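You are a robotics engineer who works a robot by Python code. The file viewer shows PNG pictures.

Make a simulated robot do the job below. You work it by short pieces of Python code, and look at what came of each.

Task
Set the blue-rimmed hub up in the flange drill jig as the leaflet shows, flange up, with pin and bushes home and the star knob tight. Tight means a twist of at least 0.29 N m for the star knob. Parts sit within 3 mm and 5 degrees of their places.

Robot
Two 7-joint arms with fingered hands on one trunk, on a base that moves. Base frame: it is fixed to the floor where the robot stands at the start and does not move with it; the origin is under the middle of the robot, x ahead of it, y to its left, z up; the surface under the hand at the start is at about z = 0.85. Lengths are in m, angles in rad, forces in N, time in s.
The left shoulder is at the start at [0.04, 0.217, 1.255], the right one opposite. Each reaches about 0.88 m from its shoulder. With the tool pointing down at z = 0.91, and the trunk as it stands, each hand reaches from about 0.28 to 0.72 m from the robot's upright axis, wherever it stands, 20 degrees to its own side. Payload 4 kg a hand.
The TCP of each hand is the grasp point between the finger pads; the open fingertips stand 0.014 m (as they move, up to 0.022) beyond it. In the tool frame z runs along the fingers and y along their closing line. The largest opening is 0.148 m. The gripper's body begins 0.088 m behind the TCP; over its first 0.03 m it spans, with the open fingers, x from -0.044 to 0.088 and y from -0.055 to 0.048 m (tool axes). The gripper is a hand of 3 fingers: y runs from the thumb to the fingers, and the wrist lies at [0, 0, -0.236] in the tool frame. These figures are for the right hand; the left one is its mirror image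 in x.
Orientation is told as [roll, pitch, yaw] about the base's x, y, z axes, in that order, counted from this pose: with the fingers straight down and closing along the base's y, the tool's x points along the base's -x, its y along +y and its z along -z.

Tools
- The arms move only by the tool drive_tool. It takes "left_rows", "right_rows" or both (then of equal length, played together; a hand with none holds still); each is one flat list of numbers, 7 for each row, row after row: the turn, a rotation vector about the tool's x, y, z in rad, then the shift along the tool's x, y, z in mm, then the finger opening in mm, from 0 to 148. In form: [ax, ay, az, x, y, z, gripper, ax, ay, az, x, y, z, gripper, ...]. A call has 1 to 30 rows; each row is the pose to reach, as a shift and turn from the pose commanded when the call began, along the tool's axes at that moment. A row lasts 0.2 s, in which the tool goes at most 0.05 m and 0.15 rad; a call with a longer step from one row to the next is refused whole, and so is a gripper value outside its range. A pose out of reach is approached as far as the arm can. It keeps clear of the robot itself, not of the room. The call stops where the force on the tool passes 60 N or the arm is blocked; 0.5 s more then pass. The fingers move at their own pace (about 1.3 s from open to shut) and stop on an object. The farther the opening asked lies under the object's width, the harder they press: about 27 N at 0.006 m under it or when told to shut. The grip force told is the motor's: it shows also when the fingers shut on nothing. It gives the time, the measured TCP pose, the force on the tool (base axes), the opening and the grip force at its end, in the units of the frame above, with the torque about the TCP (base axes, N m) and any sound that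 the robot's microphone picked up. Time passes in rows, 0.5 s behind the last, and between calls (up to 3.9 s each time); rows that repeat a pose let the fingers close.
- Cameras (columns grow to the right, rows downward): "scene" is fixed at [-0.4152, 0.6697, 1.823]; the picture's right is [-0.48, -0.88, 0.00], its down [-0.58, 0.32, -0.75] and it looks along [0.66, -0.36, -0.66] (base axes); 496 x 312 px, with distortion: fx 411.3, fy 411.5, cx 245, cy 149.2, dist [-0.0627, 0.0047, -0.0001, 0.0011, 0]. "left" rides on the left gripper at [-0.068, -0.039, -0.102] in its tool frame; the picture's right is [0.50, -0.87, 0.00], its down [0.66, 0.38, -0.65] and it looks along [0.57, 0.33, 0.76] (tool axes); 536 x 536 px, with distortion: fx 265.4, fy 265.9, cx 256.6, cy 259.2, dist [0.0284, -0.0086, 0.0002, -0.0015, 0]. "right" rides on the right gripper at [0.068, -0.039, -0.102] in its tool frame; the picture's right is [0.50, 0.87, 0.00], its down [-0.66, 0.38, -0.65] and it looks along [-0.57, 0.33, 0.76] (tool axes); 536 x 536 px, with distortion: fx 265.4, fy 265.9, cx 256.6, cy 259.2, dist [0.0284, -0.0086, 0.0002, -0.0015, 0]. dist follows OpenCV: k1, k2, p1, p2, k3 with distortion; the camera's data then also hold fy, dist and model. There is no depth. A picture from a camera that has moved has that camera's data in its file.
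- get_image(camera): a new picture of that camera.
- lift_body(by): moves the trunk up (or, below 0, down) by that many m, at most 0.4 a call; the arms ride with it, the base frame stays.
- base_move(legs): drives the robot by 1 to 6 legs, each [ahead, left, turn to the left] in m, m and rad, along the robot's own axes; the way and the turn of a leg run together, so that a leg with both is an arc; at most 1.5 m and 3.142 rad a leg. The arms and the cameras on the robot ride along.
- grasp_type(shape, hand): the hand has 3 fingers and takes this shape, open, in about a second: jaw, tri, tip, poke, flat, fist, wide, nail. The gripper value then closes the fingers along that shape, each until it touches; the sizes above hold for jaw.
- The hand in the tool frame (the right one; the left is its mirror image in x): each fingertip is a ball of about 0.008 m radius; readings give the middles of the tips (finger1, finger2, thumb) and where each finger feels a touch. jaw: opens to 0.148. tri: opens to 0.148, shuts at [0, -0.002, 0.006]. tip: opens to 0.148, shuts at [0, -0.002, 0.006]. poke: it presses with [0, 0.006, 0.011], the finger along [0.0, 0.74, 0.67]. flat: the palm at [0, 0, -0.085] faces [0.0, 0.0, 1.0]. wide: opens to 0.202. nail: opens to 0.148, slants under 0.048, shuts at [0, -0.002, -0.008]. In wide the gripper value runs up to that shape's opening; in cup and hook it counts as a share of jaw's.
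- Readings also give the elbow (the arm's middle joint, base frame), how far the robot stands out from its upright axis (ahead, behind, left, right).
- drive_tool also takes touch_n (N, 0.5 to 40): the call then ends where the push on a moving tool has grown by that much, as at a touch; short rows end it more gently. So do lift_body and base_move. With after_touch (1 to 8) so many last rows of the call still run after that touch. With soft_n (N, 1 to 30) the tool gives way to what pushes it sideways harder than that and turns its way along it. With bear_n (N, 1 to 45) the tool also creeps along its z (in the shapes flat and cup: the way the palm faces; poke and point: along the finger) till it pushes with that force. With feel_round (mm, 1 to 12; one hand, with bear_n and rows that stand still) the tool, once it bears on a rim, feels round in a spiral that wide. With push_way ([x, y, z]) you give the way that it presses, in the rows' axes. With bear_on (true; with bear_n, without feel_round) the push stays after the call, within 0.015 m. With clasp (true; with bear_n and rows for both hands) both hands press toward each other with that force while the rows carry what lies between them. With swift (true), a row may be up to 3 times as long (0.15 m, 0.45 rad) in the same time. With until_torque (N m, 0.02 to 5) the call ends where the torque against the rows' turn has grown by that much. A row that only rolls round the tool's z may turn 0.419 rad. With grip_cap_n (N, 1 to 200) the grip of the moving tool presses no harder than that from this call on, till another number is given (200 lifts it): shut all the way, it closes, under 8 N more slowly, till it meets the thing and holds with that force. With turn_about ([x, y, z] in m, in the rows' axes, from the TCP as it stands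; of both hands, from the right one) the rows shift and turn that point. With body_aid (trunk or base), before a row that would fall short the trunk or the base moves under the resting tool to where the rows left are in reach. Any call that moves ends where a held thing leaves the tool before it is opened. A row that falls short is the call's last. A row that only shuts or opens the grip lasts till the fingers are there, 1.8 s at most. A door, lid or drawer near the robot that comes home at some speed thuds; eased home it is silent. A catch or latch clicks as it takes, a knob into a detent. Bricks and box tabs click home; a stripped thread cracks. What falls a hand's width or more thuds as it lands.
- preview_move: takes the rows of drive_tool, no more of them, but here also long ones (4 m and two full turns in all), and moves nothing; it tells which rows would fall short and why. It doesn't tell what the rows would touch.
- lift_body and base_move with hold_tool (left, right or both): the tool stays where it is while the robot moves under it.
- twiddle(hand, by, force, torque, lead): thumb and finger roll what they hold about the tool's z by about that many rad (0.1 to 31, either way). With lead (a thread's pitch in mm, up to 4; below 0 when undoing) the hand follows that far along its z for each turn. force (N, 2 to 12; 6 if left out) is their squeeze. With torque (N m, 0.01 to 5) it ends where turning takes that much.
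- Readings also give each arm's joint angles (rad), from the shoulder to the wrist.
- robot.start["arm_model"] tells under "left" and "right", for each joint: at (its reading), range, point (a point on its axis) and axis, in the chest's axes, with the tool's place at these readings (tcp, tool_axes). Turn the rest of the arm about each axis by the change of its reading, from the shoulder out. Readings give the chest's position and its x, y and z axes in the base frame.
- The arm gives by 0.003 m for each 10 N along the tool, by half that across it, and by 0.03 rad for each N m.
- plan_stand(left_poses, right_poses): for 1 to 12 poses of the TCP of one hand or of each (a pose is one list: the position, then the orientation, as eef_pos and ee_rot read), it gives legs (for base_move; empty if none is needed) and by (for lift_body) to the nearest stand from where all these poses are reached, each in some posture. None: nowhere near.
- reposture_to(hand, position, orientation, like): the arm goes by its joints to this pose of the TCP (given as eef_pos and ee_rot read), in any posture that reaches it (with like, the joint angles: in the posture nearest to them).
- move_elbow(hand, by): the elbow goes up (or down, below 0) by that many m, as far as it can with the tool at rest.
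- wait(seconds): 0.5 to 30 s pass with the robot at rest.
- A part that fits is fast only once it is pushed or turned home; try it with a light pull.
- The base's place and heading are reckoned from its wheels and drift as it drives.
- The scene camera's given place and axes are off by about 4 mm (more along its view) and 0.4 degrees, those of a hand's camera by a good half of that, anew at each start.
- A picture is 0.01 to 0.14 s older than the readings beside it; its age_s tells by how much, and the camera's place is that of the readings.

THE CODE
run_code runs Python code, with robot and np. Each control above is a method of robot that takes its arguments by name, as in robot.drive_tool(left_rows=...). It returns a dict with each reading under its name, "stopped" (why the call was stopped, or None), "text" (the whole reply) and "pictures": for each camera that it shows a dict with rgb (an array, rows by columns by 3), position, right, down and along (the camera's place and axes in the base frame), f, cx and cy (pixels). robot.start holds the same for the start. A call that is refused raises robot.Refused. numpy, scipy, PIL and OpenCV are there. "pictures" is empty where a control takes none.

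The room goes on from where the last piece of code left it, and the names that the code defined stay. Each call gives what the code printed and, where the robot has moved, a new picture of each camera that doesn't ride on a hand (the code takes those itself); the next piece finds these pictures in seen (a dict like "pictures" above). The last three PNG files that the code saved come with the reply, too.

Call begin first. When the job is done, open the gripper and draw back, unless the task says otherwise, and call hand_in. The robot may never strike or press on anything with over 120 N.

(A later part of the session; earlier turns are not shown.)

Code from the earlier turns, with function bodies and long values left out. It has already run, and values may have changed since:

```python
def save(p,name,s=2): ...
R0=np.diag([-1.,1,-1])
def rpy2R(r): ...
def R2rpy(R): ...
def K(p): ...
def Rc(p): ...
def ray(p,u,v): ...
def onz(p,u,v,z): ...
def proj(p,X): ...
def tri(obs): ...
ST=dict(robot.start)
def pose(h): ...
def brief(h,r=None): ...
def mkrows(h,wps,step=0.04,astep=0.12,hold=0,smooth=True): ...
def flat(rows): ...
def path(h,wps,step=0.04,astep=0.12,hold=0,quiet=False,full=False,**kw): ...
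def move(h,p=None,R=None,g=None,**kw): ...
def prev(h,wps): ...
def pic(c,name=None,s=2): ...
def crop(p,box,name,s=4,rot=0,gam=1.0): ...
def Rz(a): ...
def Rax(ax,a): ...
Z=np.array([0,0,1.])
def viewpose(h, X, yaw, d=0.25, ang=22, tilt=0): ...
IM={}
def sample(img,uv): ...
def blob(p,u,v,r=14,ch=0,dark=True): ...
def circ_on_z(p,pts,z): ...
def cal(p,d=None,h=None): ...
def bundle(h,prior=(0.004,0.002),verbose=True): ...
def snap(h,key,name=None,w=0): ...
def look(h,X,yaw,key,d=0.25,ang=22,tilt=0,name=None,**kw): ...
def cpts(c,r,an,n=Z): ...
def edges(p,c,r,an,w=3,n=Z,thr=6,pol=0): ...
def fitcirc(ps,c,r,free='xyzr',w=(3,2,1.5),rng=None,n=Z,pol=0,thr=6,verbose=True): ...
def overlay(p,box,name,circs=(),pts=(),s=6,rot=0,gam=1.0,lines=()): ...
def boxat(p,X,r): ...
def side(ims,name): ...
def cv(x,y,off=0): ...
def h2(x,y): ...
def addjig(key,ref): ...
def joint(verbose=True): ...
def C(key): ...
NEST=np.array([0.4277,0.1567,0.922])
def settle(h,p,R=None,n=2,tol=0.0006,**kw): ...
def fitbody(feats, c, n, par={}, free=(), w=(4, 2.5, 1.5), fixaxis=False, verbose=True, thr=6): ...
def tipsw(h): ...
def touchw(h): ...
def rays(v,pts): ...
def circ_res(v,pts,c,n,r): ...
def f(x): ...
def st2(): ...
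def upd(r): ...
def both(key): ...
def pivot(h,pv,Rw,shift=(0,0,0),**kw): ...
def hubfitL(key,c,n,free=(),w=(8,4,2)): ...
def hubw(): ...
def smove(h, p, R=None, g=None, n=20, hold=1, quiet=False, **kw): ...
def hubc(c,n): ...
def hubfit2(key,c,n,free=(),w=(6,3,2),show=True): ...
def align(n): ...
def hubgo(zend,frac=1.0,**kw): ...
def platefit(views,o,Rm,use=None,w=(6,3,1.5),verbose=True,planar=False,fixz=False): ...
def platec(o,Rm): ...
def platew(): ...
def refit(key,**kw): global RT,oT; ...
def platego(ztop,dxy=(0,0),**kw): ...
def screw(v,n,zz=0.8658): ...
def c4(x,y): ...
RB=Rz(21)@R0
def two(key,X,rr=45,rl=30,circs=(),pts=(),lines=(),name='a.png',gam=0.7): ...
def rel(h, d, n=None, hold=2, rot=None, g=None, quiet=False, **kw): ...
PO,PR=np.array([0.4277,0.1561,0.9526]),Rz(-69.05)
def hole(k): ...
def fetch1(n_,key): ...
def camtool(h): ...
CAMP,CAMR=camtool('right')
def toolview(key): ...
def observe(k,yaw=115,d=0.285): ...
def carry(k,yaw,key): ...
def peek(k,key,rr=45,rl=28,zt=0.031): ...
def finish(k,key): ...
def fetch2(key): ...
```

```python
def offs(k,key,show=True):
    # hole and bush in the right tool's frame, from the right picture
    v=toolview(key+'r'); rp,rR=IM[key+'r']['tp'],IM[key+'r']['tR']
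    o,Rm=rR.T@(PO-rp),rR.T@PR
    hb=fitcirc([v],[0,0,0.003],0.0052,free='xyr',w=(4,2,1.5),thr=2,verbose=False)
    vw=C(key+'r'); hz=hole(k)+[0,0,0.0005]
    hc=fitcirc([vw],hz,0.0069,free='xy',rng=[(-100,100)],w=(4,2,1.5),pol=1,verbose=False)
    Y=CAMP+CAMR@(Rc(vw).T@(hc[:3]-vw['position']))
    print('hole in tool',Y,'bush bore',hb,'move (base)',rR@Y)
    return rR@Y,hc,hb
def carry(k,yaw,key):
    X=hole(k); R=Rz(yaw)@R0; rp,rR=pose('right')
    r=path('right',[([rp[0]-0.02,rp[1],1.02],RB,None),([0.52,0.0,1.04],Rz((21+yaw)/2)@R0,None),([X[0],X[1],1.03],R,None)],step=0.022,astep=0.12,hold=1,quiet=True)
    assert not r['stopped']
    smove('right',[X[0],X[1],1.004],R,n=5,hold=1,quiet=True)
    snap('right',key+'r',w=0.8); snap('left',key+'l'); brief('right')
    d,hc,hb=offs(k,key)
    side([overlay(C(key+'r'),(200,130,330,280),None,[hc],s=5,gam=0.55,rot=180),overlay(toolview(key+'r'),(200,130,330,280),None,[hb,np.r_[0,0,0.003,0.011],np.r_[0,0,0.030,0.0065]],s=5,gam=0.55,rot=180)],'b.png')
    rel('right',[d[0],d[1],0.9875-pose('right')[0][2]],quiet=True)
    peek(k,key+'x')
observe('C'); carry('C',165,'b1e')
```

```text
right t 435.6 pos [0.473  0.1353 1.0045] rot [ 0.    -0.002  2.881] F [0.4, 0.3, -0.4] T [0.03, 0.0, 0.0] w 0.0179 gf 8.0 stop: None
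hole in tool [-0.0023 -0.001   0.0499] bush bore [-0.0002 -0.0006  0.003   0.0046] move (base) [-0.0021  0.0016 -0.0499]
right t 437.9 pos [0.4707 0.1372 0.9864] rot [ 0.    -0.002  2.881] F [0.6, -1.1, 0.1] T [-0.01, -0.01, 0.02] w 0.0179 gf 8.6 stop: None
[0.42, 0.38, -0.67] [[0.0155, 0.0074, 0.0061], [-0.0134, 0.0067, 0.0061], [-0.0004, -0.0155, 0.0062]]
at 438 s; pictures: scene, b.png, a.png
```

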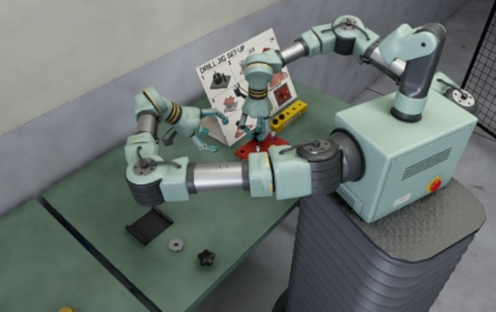

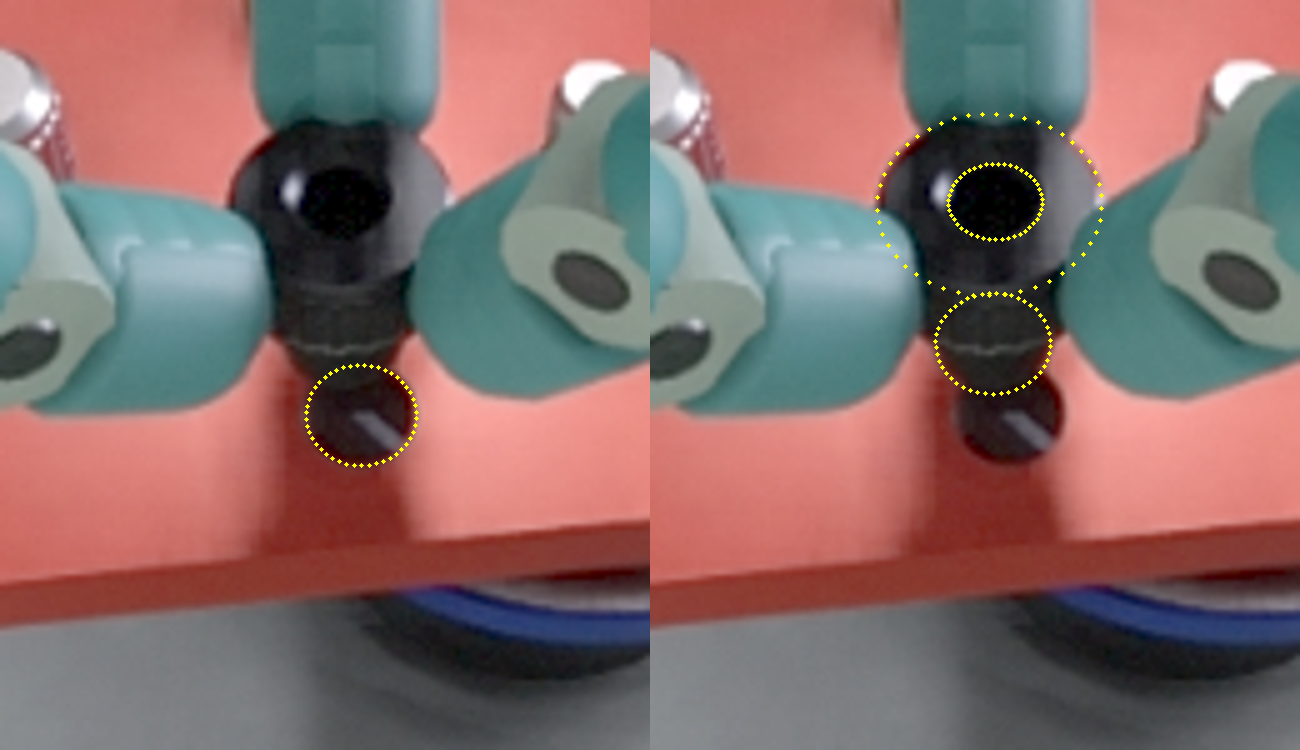

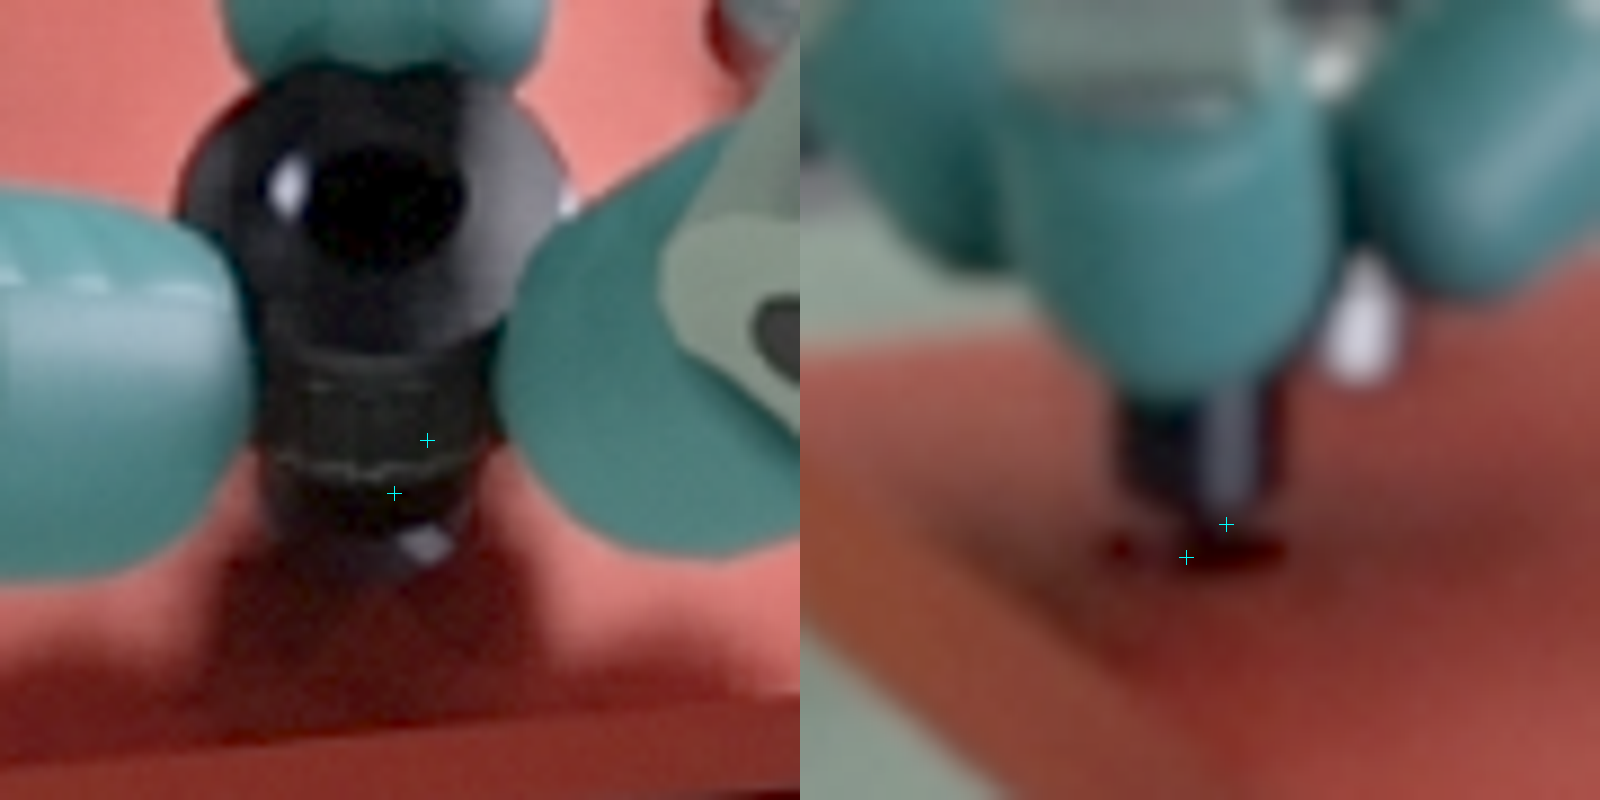

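```python
rel('right',[0.0003,-0.0003,0],hold=1,quiet=True)
r=rel('right',[0,0,-0.023],n=23,touch_n=4); peek('C','b1f'); print(ST.get('right_touch'))
if pose('right')[0][2]<0.9705: finish('C','b1g')
```

```text
right t 443.2 pos [0.472  0.1374 0.9694] rot [-0.002 -0.002  2.882] F [0.4, 0.3, 0.7] T [0.03, -0.04, -0.02] w 0.0171 gf 10.6 stop: stopped in row 21 (right hand): the force on the tool changed by as much as was asked; the commanded pose now lies on the row's line, as far along as the tool got
   meanF None
right t 443.8 pos [0.472  0.1373 0.9696] rot [-0.002 -0.002  2.881] F [0.8, -0.5, 0.3] T [0.01, 0.03, 0.0] w 0.0169 gf 8.6 stop: None
[-0.17, 0.42, 1.2] [[0.0155, 0.0074, 0.0061], [-0.0133, 0.0065, 0.0061], [-0.0008, -0.0153, 0.0065]]
[[0.0112, 0.0051, 0.0052], [-0.0087, 0.0053, 0.0052], [0.0017, -0.0124, 0.0069]]
right t 445.1 pos [0.4719 0.1376 0.9689] rot [-0.002 -0.001  2.881] F [-0.4, -0.2, 4.5] T [0.03, -0.04, 0.0] w 0.0183 gf 11.5 stop: None
   meanF [0.09, -0.18, 3.39]
right t 450.2 pos [0.4722 0.1359 0.969 ] rot [ 0.    -0.001  2.882] F [-1.3, 0.8, 0.1] T [-0.02, 0.02, -0.01] w 0.0185 gf 12.4 stop: stopped in row 4 (right hand): the force on the tool changed by as much as was asked; the commanded pose now lies on the row's line, as far along as the tool got
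   meanF None
right t 451.8 pos [0.4722 0.1361 0.9688] rot [-0.002  0.003  2.879] F [0.1, -0.9, 9.4] T [0.0, -0.09, -0.02] w 0.0188 gf 12.0 stop: None
   meanF [0.28, -0.78, 7.4]
[[0.0141, 0.0078, 0.0047], [-0.0138, 0.0078, 0.0048], [0.0006, -0.0163, 0.0046]] [[0.0118, 0.0064, 0.0082], [-0.0093, 0.0049, 0.0074], [0.0001, -0.0131, 0.0073]]
at 455 s; pictures: scene, a.png
```

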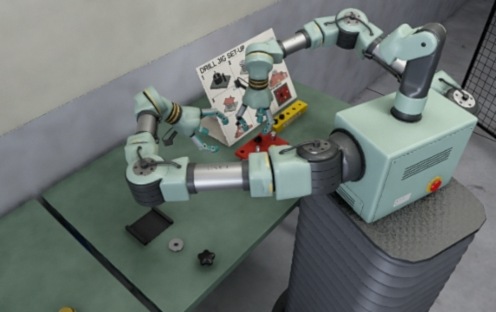

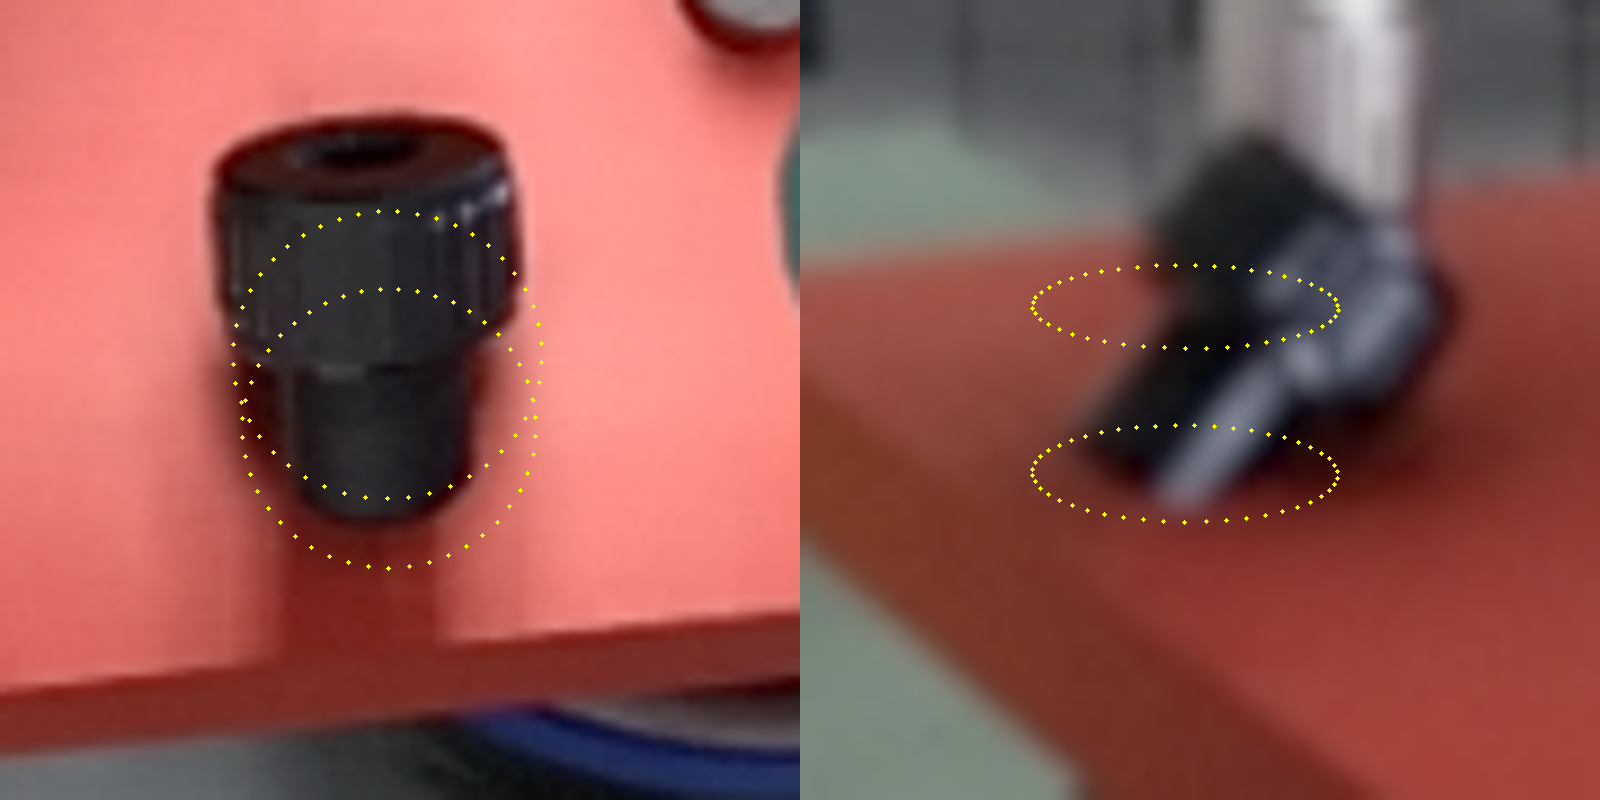

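```python
_rel=rel
def rel(h,d,ok=False,**kw):
    r=_rel(h,d,**kw)
    if r['stopped'] and not ok and 'touch_n' not in kw: raise RuntimeError(r['stopped'])
    return r
snap('right','f1r',w=1); snap('left','f1l'); brief('right')
X=hole('C'); PO[2]=0.9532; X=hole('C')
rp,rR=pose('right')
move('right',rp+[0,0,0.02],g=100,hold=1)
look('right',X+[0,0,0.01],80,'f2',d=0.19,ang=25)
look('right',X+[0,0,0.01],20,'f3',d=0.19,ang=22)
side([overlay(C(k),boxat(C(k),X+[0,0,0.008],36),None,s=8,gam=0.55) for k in ['f1r','f2','f3']],'a.png')
print([boxat(C(k),X+[0,0,0.008],36) for k in ['f1r','f2','f3']])
```

```text
right t 455.6 pos [0.4717 0.1364 1.0204] rot [-0.001 -0.002  2.88 ] F [0.8, 1.2, 0.2] T [0.0, 0.01, 0.01] w 0.0496 gf 0.0 stop: None
right t 456.6 pos [0.4729 0.1369 1.0403] rot [-0.001 -0.002  2.88 ] F [0.2, -0.4, 0.5] T [0.03, 0.0, 0.01] w 0.0984 gf 0.1 stop: None
[(223, 152, 295, 224), (221, 147, 293, 219), (226, 130, 298, 202)]
at 464 s; pictures: scene, a.png
```

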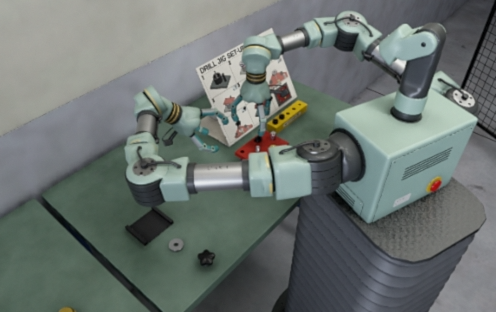

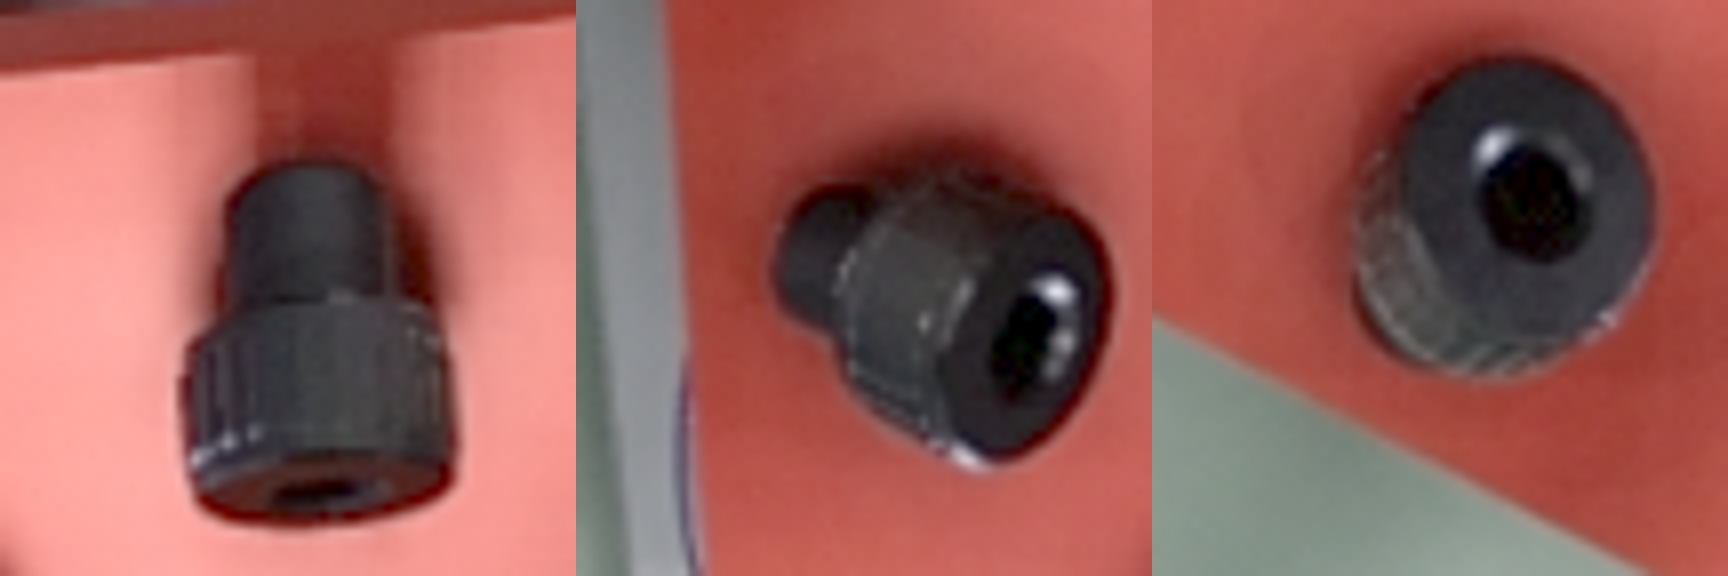

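```python
vs=[C(k) for k in ['f1r','f2','f3']]
T,e=tri([(vs[0],223+323/8-.5,152+488/8-.5),(vs[1],221+(1028-576)/8-.5,147+338/8-.5),(vs[2],226+(1532-1152)/8-.5,130+196/8-.5)]); print(T-X,e)
n0=T-(X+[0,0,-0.001]); n0/=np.linalg.norm(n0); print(n0)
BP=dict(r=0.0108,hh=-0.012,L=-0.027,rs=0.0065)
ft=[(vs[0],0,'r',None),(vs[1],0,'r',None),(vs[2],0,'r',None),(vs[0],'hh','r',[(-70,70)]),(vs[1],'hh','r',[(-70,70)]),(vs[2],'hh','r',[(-60,60)]),(vs[0],'L','rs',[(-60,60)]),(vs[1],'L','rs',[(-50,50)])]
cB,nB,par,cs=fitbody(ft,T,n0,BP,['hh','L'],w=(3,2,1.5),thr=2)
print(cB-X,'tilt',np.degrees(np.arccos(nB[2])),'az',np.degrees(np.arctan2(nB[1],nB[0]))%360)
side([overlay(v,boxat(v,X+[0,0,0.008],36),None,[cs[0],cs[3],cs[6]],s=8,gam=0.55) for v in vs],'a.png')
```

```text
[-0.0119 -0.0049  0.0163] [0.0005, 0.0003, 0.0002]
[-0.5508 -0.2281  0.8028]
c [0.4615 0.1304 0.97  ] n [-0.6119 -0.295   0.7339] {'r': 0.0108, 'hh': -0.0122, 'L': -0.0251, 'rs': 0.0065} [83, 76, 79, 34, 22, 25, 26, 26] res 0.31
[-0.0118 -0.0053  0.0168] tilt 42.78867937654183 az 205.74050980498555
at 464 s; pictures: a.png
```

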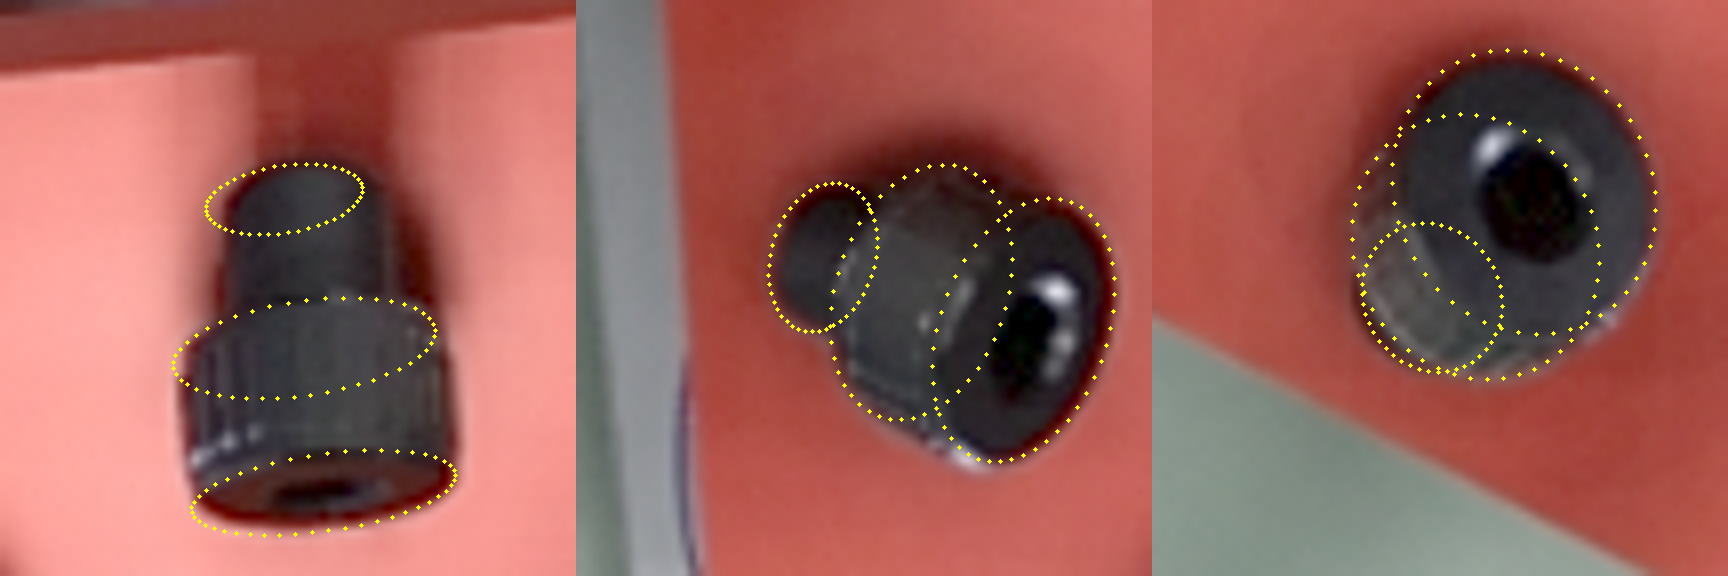

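```python
azL=np.radians(203); eL=np.array([np.cos(azL),np.sin(azL),0]); eS=np.cross(Z,eL)
thB=np.radians(43); nB=eL*np.sin(thB)+Z*np.cos(thB); cB=X+eL*0.013+Z*0.0168
def closest(P_):
    best=None
    for (z0,z1,r) in [(-0.0125,0,0.011),(-0.026,-0.0125,0.0066)]:
        d=P_-cB; a=d@nB; rv=d-a*nB; rr=np.linalg.norm(rv)
        Q=cB+np.clip(a,z0,z1)*nB+rv*min(1,r/rr); dd=np.linalg.norm(P_-Q)
        if best is None or dd<best[0]: best=(dd,Q)
    return best
rt=np.array([.0175,.042,.066]); DJ=np.array([[.0335,-.010],[.055,-.0135],[.0715,-.017]]); MJ=np.array([[.047,-.042],[.062,-.046],[.068,-.050]])
def links(tcp,R,r):
    out=[]
    for e in [np.array([0,-1.,0]),np.array([.866,.5,0]),np.array([-.866,.5,0])]:
        pts=[(r,.0058),(np.interp(r,rt,DJ[:,0]),np.interp(r,rt,DJ[:,1])),(np.interp(r,rt,MJ[:,0]),np.interp(r,rt,MJ[:,1])),(.036,-.09)]
        W=[tcp+R@(e*a+np.array([0,0,b])) for a,b in pts]
        out.append(np.concatenate([np.linspace(W[i],W[i+1],8) for i in range(3)]))
    return np.concatenate(out)
obst=[(NEST[:2],0.006,0.971),(hole('pin')[:2],0.009,0.979),(hole('D')[:2],0.011,0.966)]
def clearance(tcp,R,r):
    Lk=links(tcp,R,r); cl=[Lk[:,2].min()-0.009-0.9532]
    for c,rr,zt in obst:
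        dh=np.maximum(np.linalg.norm(Lk[:,:2]-c,axis=1)-rr,0); dv=np.maximum(Lk[:,2]-zt,0); cl.append(np.hypot(dh,dv).min()-0.010)
    return np.array(cl)
def evalg(tcp,R):
    cs=[];ns=[];rs=[]
    for e in [np.array([0,-1.,0]),np.array([.866,.5,0]),np.array([-.866,.5,0])]:
        for r in np.arange(0.03,0.008,-0.00025):
            P_=tcp+R@(e*r+[0,0,.0058]); dd,Q=closest(P_)
            if dd<0.007: break
        else: return None
        cs.append(Q); ns.append((Q-P_)/dd); rs.append(r)
    cs=np.array(cs);ns=np.array(ns); best=90
    for a in np.linspace(.1,.8,15):
        w=np.array([a,(1-a)/2,(1-a)/2]); O=w@cs; d=O-cs; d/=np.linalg.norm(d,axis=1)[:,None]
        best=min(best,np.degrees(np.arccos((d*ns).sum(1).min())))
    return np.array(rs),best,cs,ns
for cfg,yaw in [('thumb low',203+90),('thumb high',23+90)]:
  for tilt in [0,10,15,20,25,30,35,43]:
    R=Rax(eS,tilt)@Rz(yaw)@R0; res=[]
    for dz in np.arange(0.010,0.022,0.001):
        for dx in np.arange(0.004,0.016,0.001):
            tcp=X+eL*dx+Z*dz-R@[0,0,.0058]; g=evalg(tcp,R)
            if g is None or np.ptp(g[0])>0.0016: continue
            cl=clearance(tcp,R,g[0].max()+0.005)
            if cl.min()>-0.0005: res.append((round(g[1],1),round(dx,4),round(dz,4),g[0].round(4).tolist(),cl.round(4).tolist()))
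    res.sort(); print(cfg,tilt,res[:2])
```

```text
thumb low 0 [(np.float64(7.7), np.float64(0.009), np.float64(0.01), [0.019, 0.0195, 0.0195], [0.001, 0.0212, 0.0244, 0.0077]), (np.float64(8.5), np.float64(0.008), np.float64(0.01), [0.02, 0.019, 0.019], [0.001, 0.0212, 0.0243, 0.0081])]
thumb low 10 [(np.float64(14.5), np.float64(0.009), np.float64(0.013), [0.0192, 0.0185, 0.0185], [-0.0002, 0.0212, 0.0244, 0.0034]), (np.float64(14.9), np.float64(0.01), np.float64(0.013), [0.0182, 0.0187, 0.0187], [-0.0001, 0.0212, 0.0244, 0.0031])]
thumb low 15 [(np.float64(25.9), np.float64(0.01), np.float64(0.015), [0.0185, 0.018, 0.018], [-0.0001, 0.0212, 0.024, 0.0016]), (np.float64(29.3), np.float64(0.011), np.float64(0.015), [0.0175, 0.0182, 0.0182], [-0.0, 0.0212, 0.023, 0.001])]
thumb low 20 [(np.float64(41.5), np.float64(0.011), np.float64(0.017), [0.0177, 0.0175, 0.0175], [0.0002, 0.0212, 0.0223, -0.0]), (np.float64(53.5), np.float64(0.011), np.float64(0.018), [0.0175, 0.017, 0.017], [0.0013, 0.0212, 0.0224, 0.0009])]
thumb low 25 [(np.float64(72.4), np.float64(0.012), np.float64(0.02), [0.0165, 0.0165, 0.0165], [0.0019, 0.0211, 0.0211, -0.0002]), (np.float64(82.8), np.float64(0.011), np.float64(0.021), [0.0167, 0.0155, 0.0155], [0.0028, 0.0212, 0.0222, 0.001])]
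thumb low 30 []
thumb low 35 []
thumb low 43 []
thumb high 0 [(np.float64(36.0), np.float64(0.009), np.float64(0.019), [0.0182, 0.018, 0.018], [0.01, 0.0023, -0.0002, 0.0325]), (np.float64(37.0), np.float64(0.008), np.float64(0.019), [0.0172, 0.0185, 0.0185], [0.01, 0.0027, 0.0001, 0.0334])]
thumb high 10 []
thumb high 15 []
thumb high 20 []
thumb high 25 []
thumb high 30 []
thumb high 35 []
thumb high 43 []
at 464 s; pictures: none, as the robot has not moved
```

```python
LOG=[]
def upd(r):
    for k in ['left_touch','right_touch','left_mean force','right_mean force']: ST.pop(k,None)
    for k,v in r.items():
        if k!='pictures': ST[k]=v
    LOG.append(r['text'])
    if r['stopped']: print('!! stop:',r['stopped'])
    for l in r['text'].split('\n'):
        if any(w in l for w in ['sound','heard','thud','click','crack','reach']): print('!!',l)
    return r
Rg=Rax(eS,7)@Rz(173)@R0
tcp=X+eL*0.009+Z*0.0123-Rg@[0,0,.0058]; print(evalg(tcp,Rg)[:2],clearance(tcp,Rg,0.028),tcp)
Rf=Rz(-48)@Rax(eS,-43)@Rg
prev('right',[(tcp+[0,0,0.05],Rz(100)@R0,None),(tcp+[0,0,0.05],Rg,None),(tcp,Rg,None),(tcp+[0,0,0.05],Rg,None),(tcp+[0,0,0.05],Rf,None),(X+[0,0,0.015],Rf,None)])
path('right',[(tcp+[0,0,0.07],Rz(100)@R0,40),(tcp+[0,0,0.06],Rg,40)],astep=0.12,hold=1,quiet=True)
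smove('right',tcp+[0,0,0.022],Rg,n=6,hold=1,quiet=True); settle('right',tcp+[0,0,0.022],Rg)
snap('right','f4r',w=0.5); snap('left','f4l')
def bushc(c,n): return [np.r_[c,0.011,n],np.r_[c-n*0.0125,0.011,n],np.r_[c-n*0.026,0.0065,n]]
two('f4',X+[0,0,0.015],rr=70,rl=45,circs=bushc(cB,nB),pts=list(tipsw('right')),gam=0.6)
```

```text
(array([0.0187, 0.0187, 0.019 ]), np.float64(19.036031246237282)) [-0.0001  0.0213  0.0243  0.0027] [0.4644 0.1319 0.9713]
every row is in reach
right fingertips at the last pose, as now bent (base frame): [[0.471, 0.082, 0.947], [0.429, 0.156, 0.998], [0.514, 0.173, 0.947]]
right t 472.8 pos [0.4647 0.1329 0.9923] rot [-0.064  0.11   3.019] F [0.4, -0.2, 0.1] T [0.0, -0.04, 0.01] w 0.0399 gf 0.1 stop: None
at 473 s; pictures: scene, a.png
```

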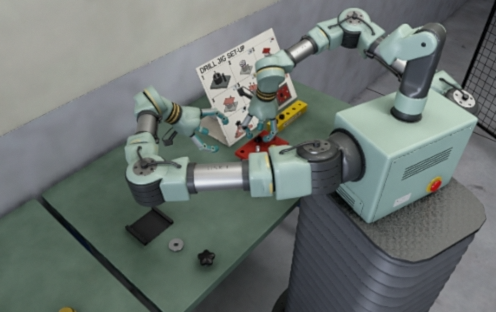

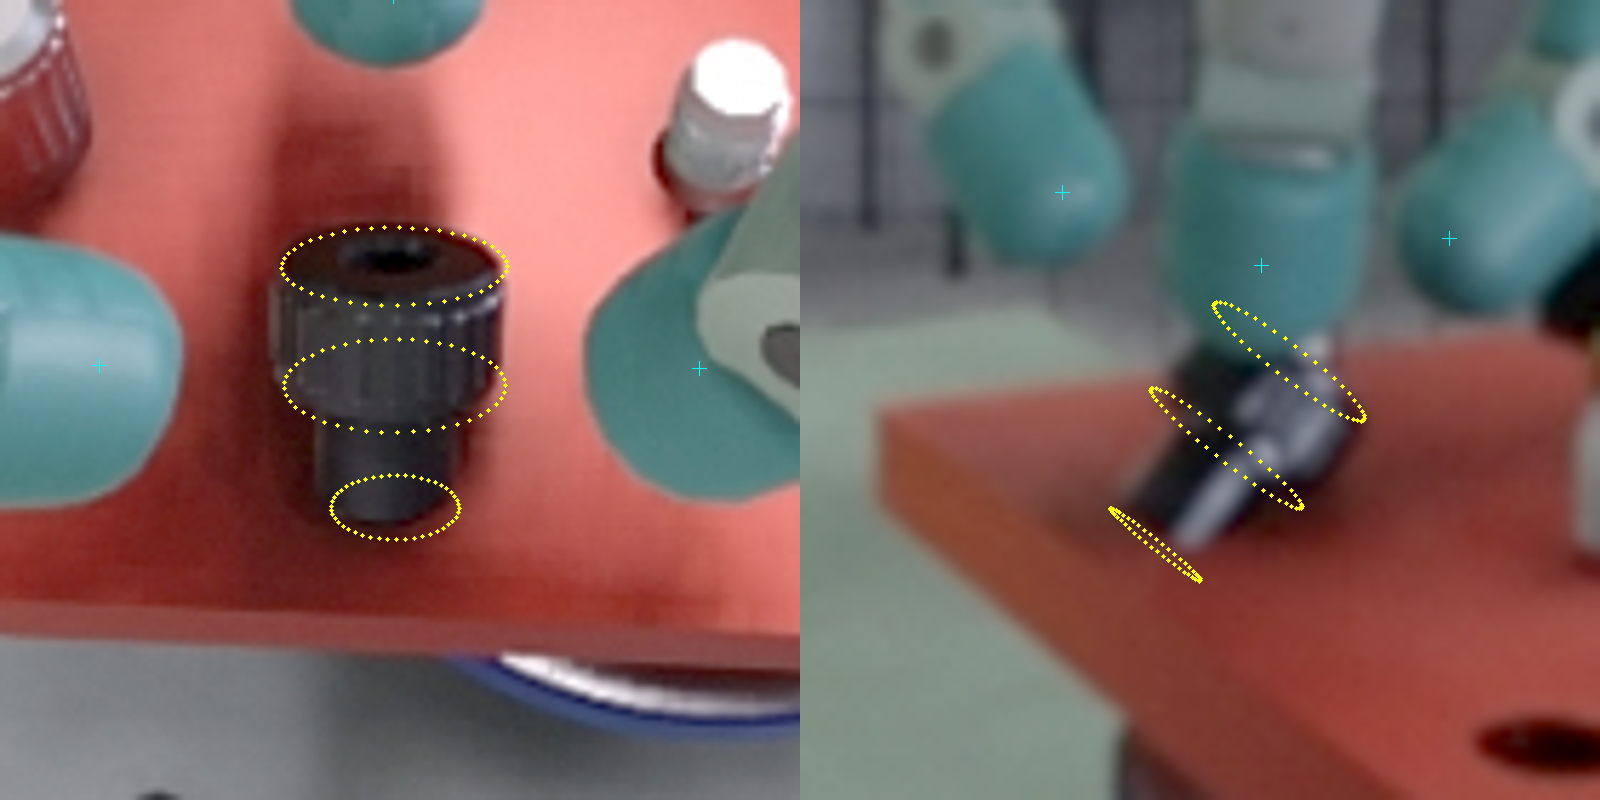

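```python
r=rel('right',[0,0,-0.023],n=16,touch_n=3,hold=1); print(ST.get('right_touch'))
rel('right',[0,0,0.0005],g=32,hold=2,grip_cap_n=7)
snap('right','f5r'); snap('left','f5l')
two('f5',X+[0,0,0.012],rr=70,rl=45,circs=bushc(cB,nB),pts=list(tipsw('right')),gam=0.6,name='b.png')
r=rel('right',[0,0,0],g=0,hold=6,grip_cap_n=7); print(ST['right_fingertips'],ST.get('right_touch'))
snap('right','f6r'); snap('left','f6l')
two('f6',X+[0,0,0.012],rr=70,rl=45,circs=bushc(cB,nB),pts=list(tipsw('right')),gam=0.6)
```

```text
!! stop: stopped in row 17 (right hand): the force on the tool changed by as much as was asked; the commanded pose now lies on the row's line, as far along as the tool got
right t 477.3 pos [0.4645 0.1312 0.9712] rot [-0.064  0.108  3.017] F [0.1, 0.3, 2.5] T [-0.01, 0.05, 0.03] w 0.0406 gf 0.1 stop: stopped in row 17 (right hand): the force on the tool changed by as much as was asked; the commanded pose now lies on the row's line, as far along as the tool got
   meanF None
[None, [-0.0218, 0.0127, 0.015], None]
right t 478.8 pos [0.465  0.1314 0.9712] rot [-0.064  0.11   3.017] F [-0.2, -0.2, 0.1] T [0.0, -0.04, -0.02] w 0.0316 gf 0.1 stop: None
   meanF [-0.23, 0.14, 0.0]
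right t 480.8 pos [0.4648 0.1315 0.9713] rot [-0.064  0.11   3.017] F [-1.3, -0.1, -0.4] T [0.0, -0.01, 0.01] w 0.0196 gf 5.0 stop: None
   meanF [-0.52, 0.48, 0.48]
[[0.0143, 0.0095, 0.0057], [-0.0154, 0.0095, 0.0064], [0.0, -0.0168, 0.0058]] [[0.0094, 0.0051, 0.0067], [-0.0109, 0.0074, 0.0074], [0.0013, -0.0116, 0.0076]]
at 481 s; pictures: scene, b.png, a.png
```

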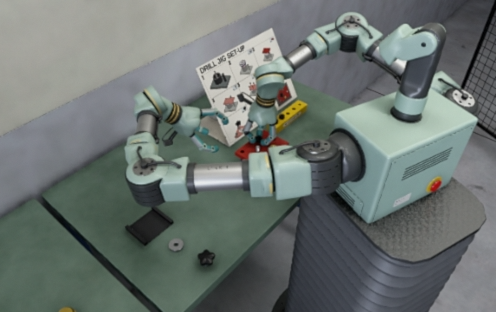

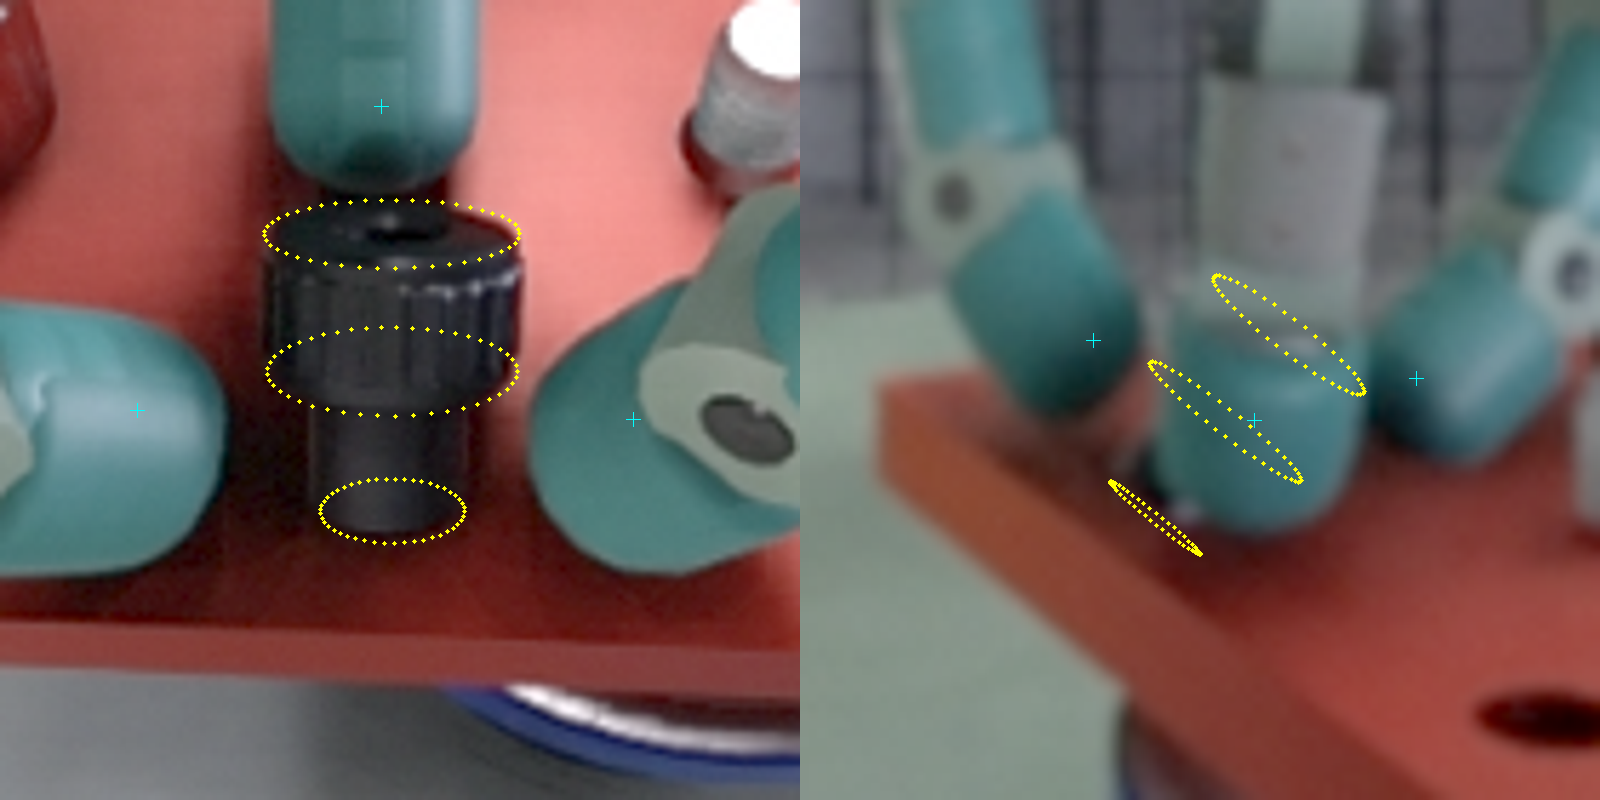

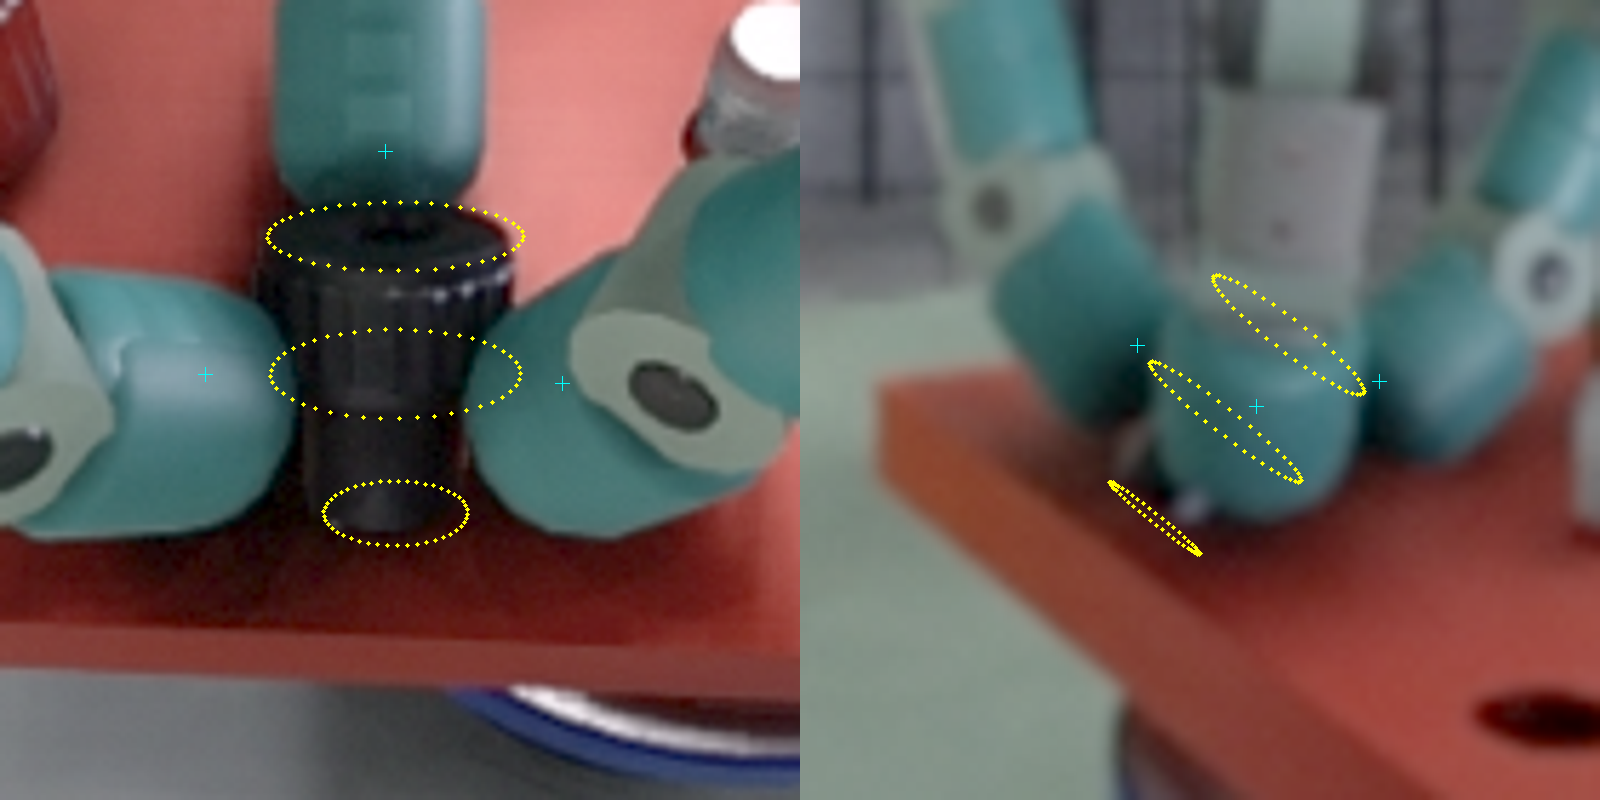

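```python
rp,rR=pose('right'); cBT=rR.T@(cB-rp); nBT=rR.T@nB
r=rel('right',nB*0.005+Z*0.002,n=4,hold=0); r=rel('right',Z*0.014,n=4,hold=1); print(ST['right_fingertips'],ST.get('right_touch'))
snap('right','f7r'); snap('left','f7l'); rp,rR=pose('right')
two('f7',X+[0,0,0.025],rr=70,rl=45,circs=bushc(rp+rR@cBT,rR@nBT),gam=0.6,name='b.png')
assert ST['right_width']>0.015
def bushgo(zend,Rw=np.eye(3),**kw):
    rp,rR=pose('right'); c,n=rp+rR@cBT,rR@nBT; A=Rw@align(n); e=c-n*0.026
    return smove('right',X+Z*zend+A@(rp-e),A@rR,**kw)
r=bushgo(0.016,Rz(-48),n=18,hold=1,touch_n=4)
snap('right','f8r',w=0.7); snap('left','f8l'); rp,rR=pose('right'); print(ST['right_fingertips'],ST.get('right_touch'))
two('f8',X+[0,0,0.018],rr=70,rl=35,circs=bushc(rp+rR@cBT,rR@nBT)+[np.r_[X,0.0069]],gam=0.6)
```

```text
right t 482.0 pos [0.4619 0.1311 0.9772] rot [-0.064  0.11   3.017] F [-1.0, -0.4, 0.1] T [0.04, -0.02, 0.0] w 0.0195 gf 4.5 stop: None
   meanF None
right t 483.3 pos [0.4622 0.1313 0.9924] rot [-0.064  0.11   3.017] F [0.2, 0.7, -0.5] T [0.02, 0.0, -0.02] w 0.0195 gf 4.9 stop: None
   meanF None
[[0.0143, 0.0095, 0.0057], [-0.0154, 0.0095, 0.0064], [0.0, -0.0168, 0.0058]] [[0.0102, 0.0048, 0.0067], [-0.0109, 0.0069, 0.0072], [-0.0002, -0.0123, 0.0084]]
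right t 487.9 pos [0.4764 0.1327 0.9934] rot [ 0.345 -0.532  2.088] F [0.2, -0.1, 0.2] T [-0.02, 0.0, 0.03] w 0.0209 gf 4.7 stop: None
[[0.0149, 0.0074, 0.0054], [-0.0165, 0.0092, 0.0057], [0.0, -0.0176, 0.0061]] [[0.0106, 0.0048, 0.0074], [-0.0104, 0.0062, 0.007], [0.0009, -0.0122, 0.0082]]
at 489 s; pictures: scene, b.png, a.png
```

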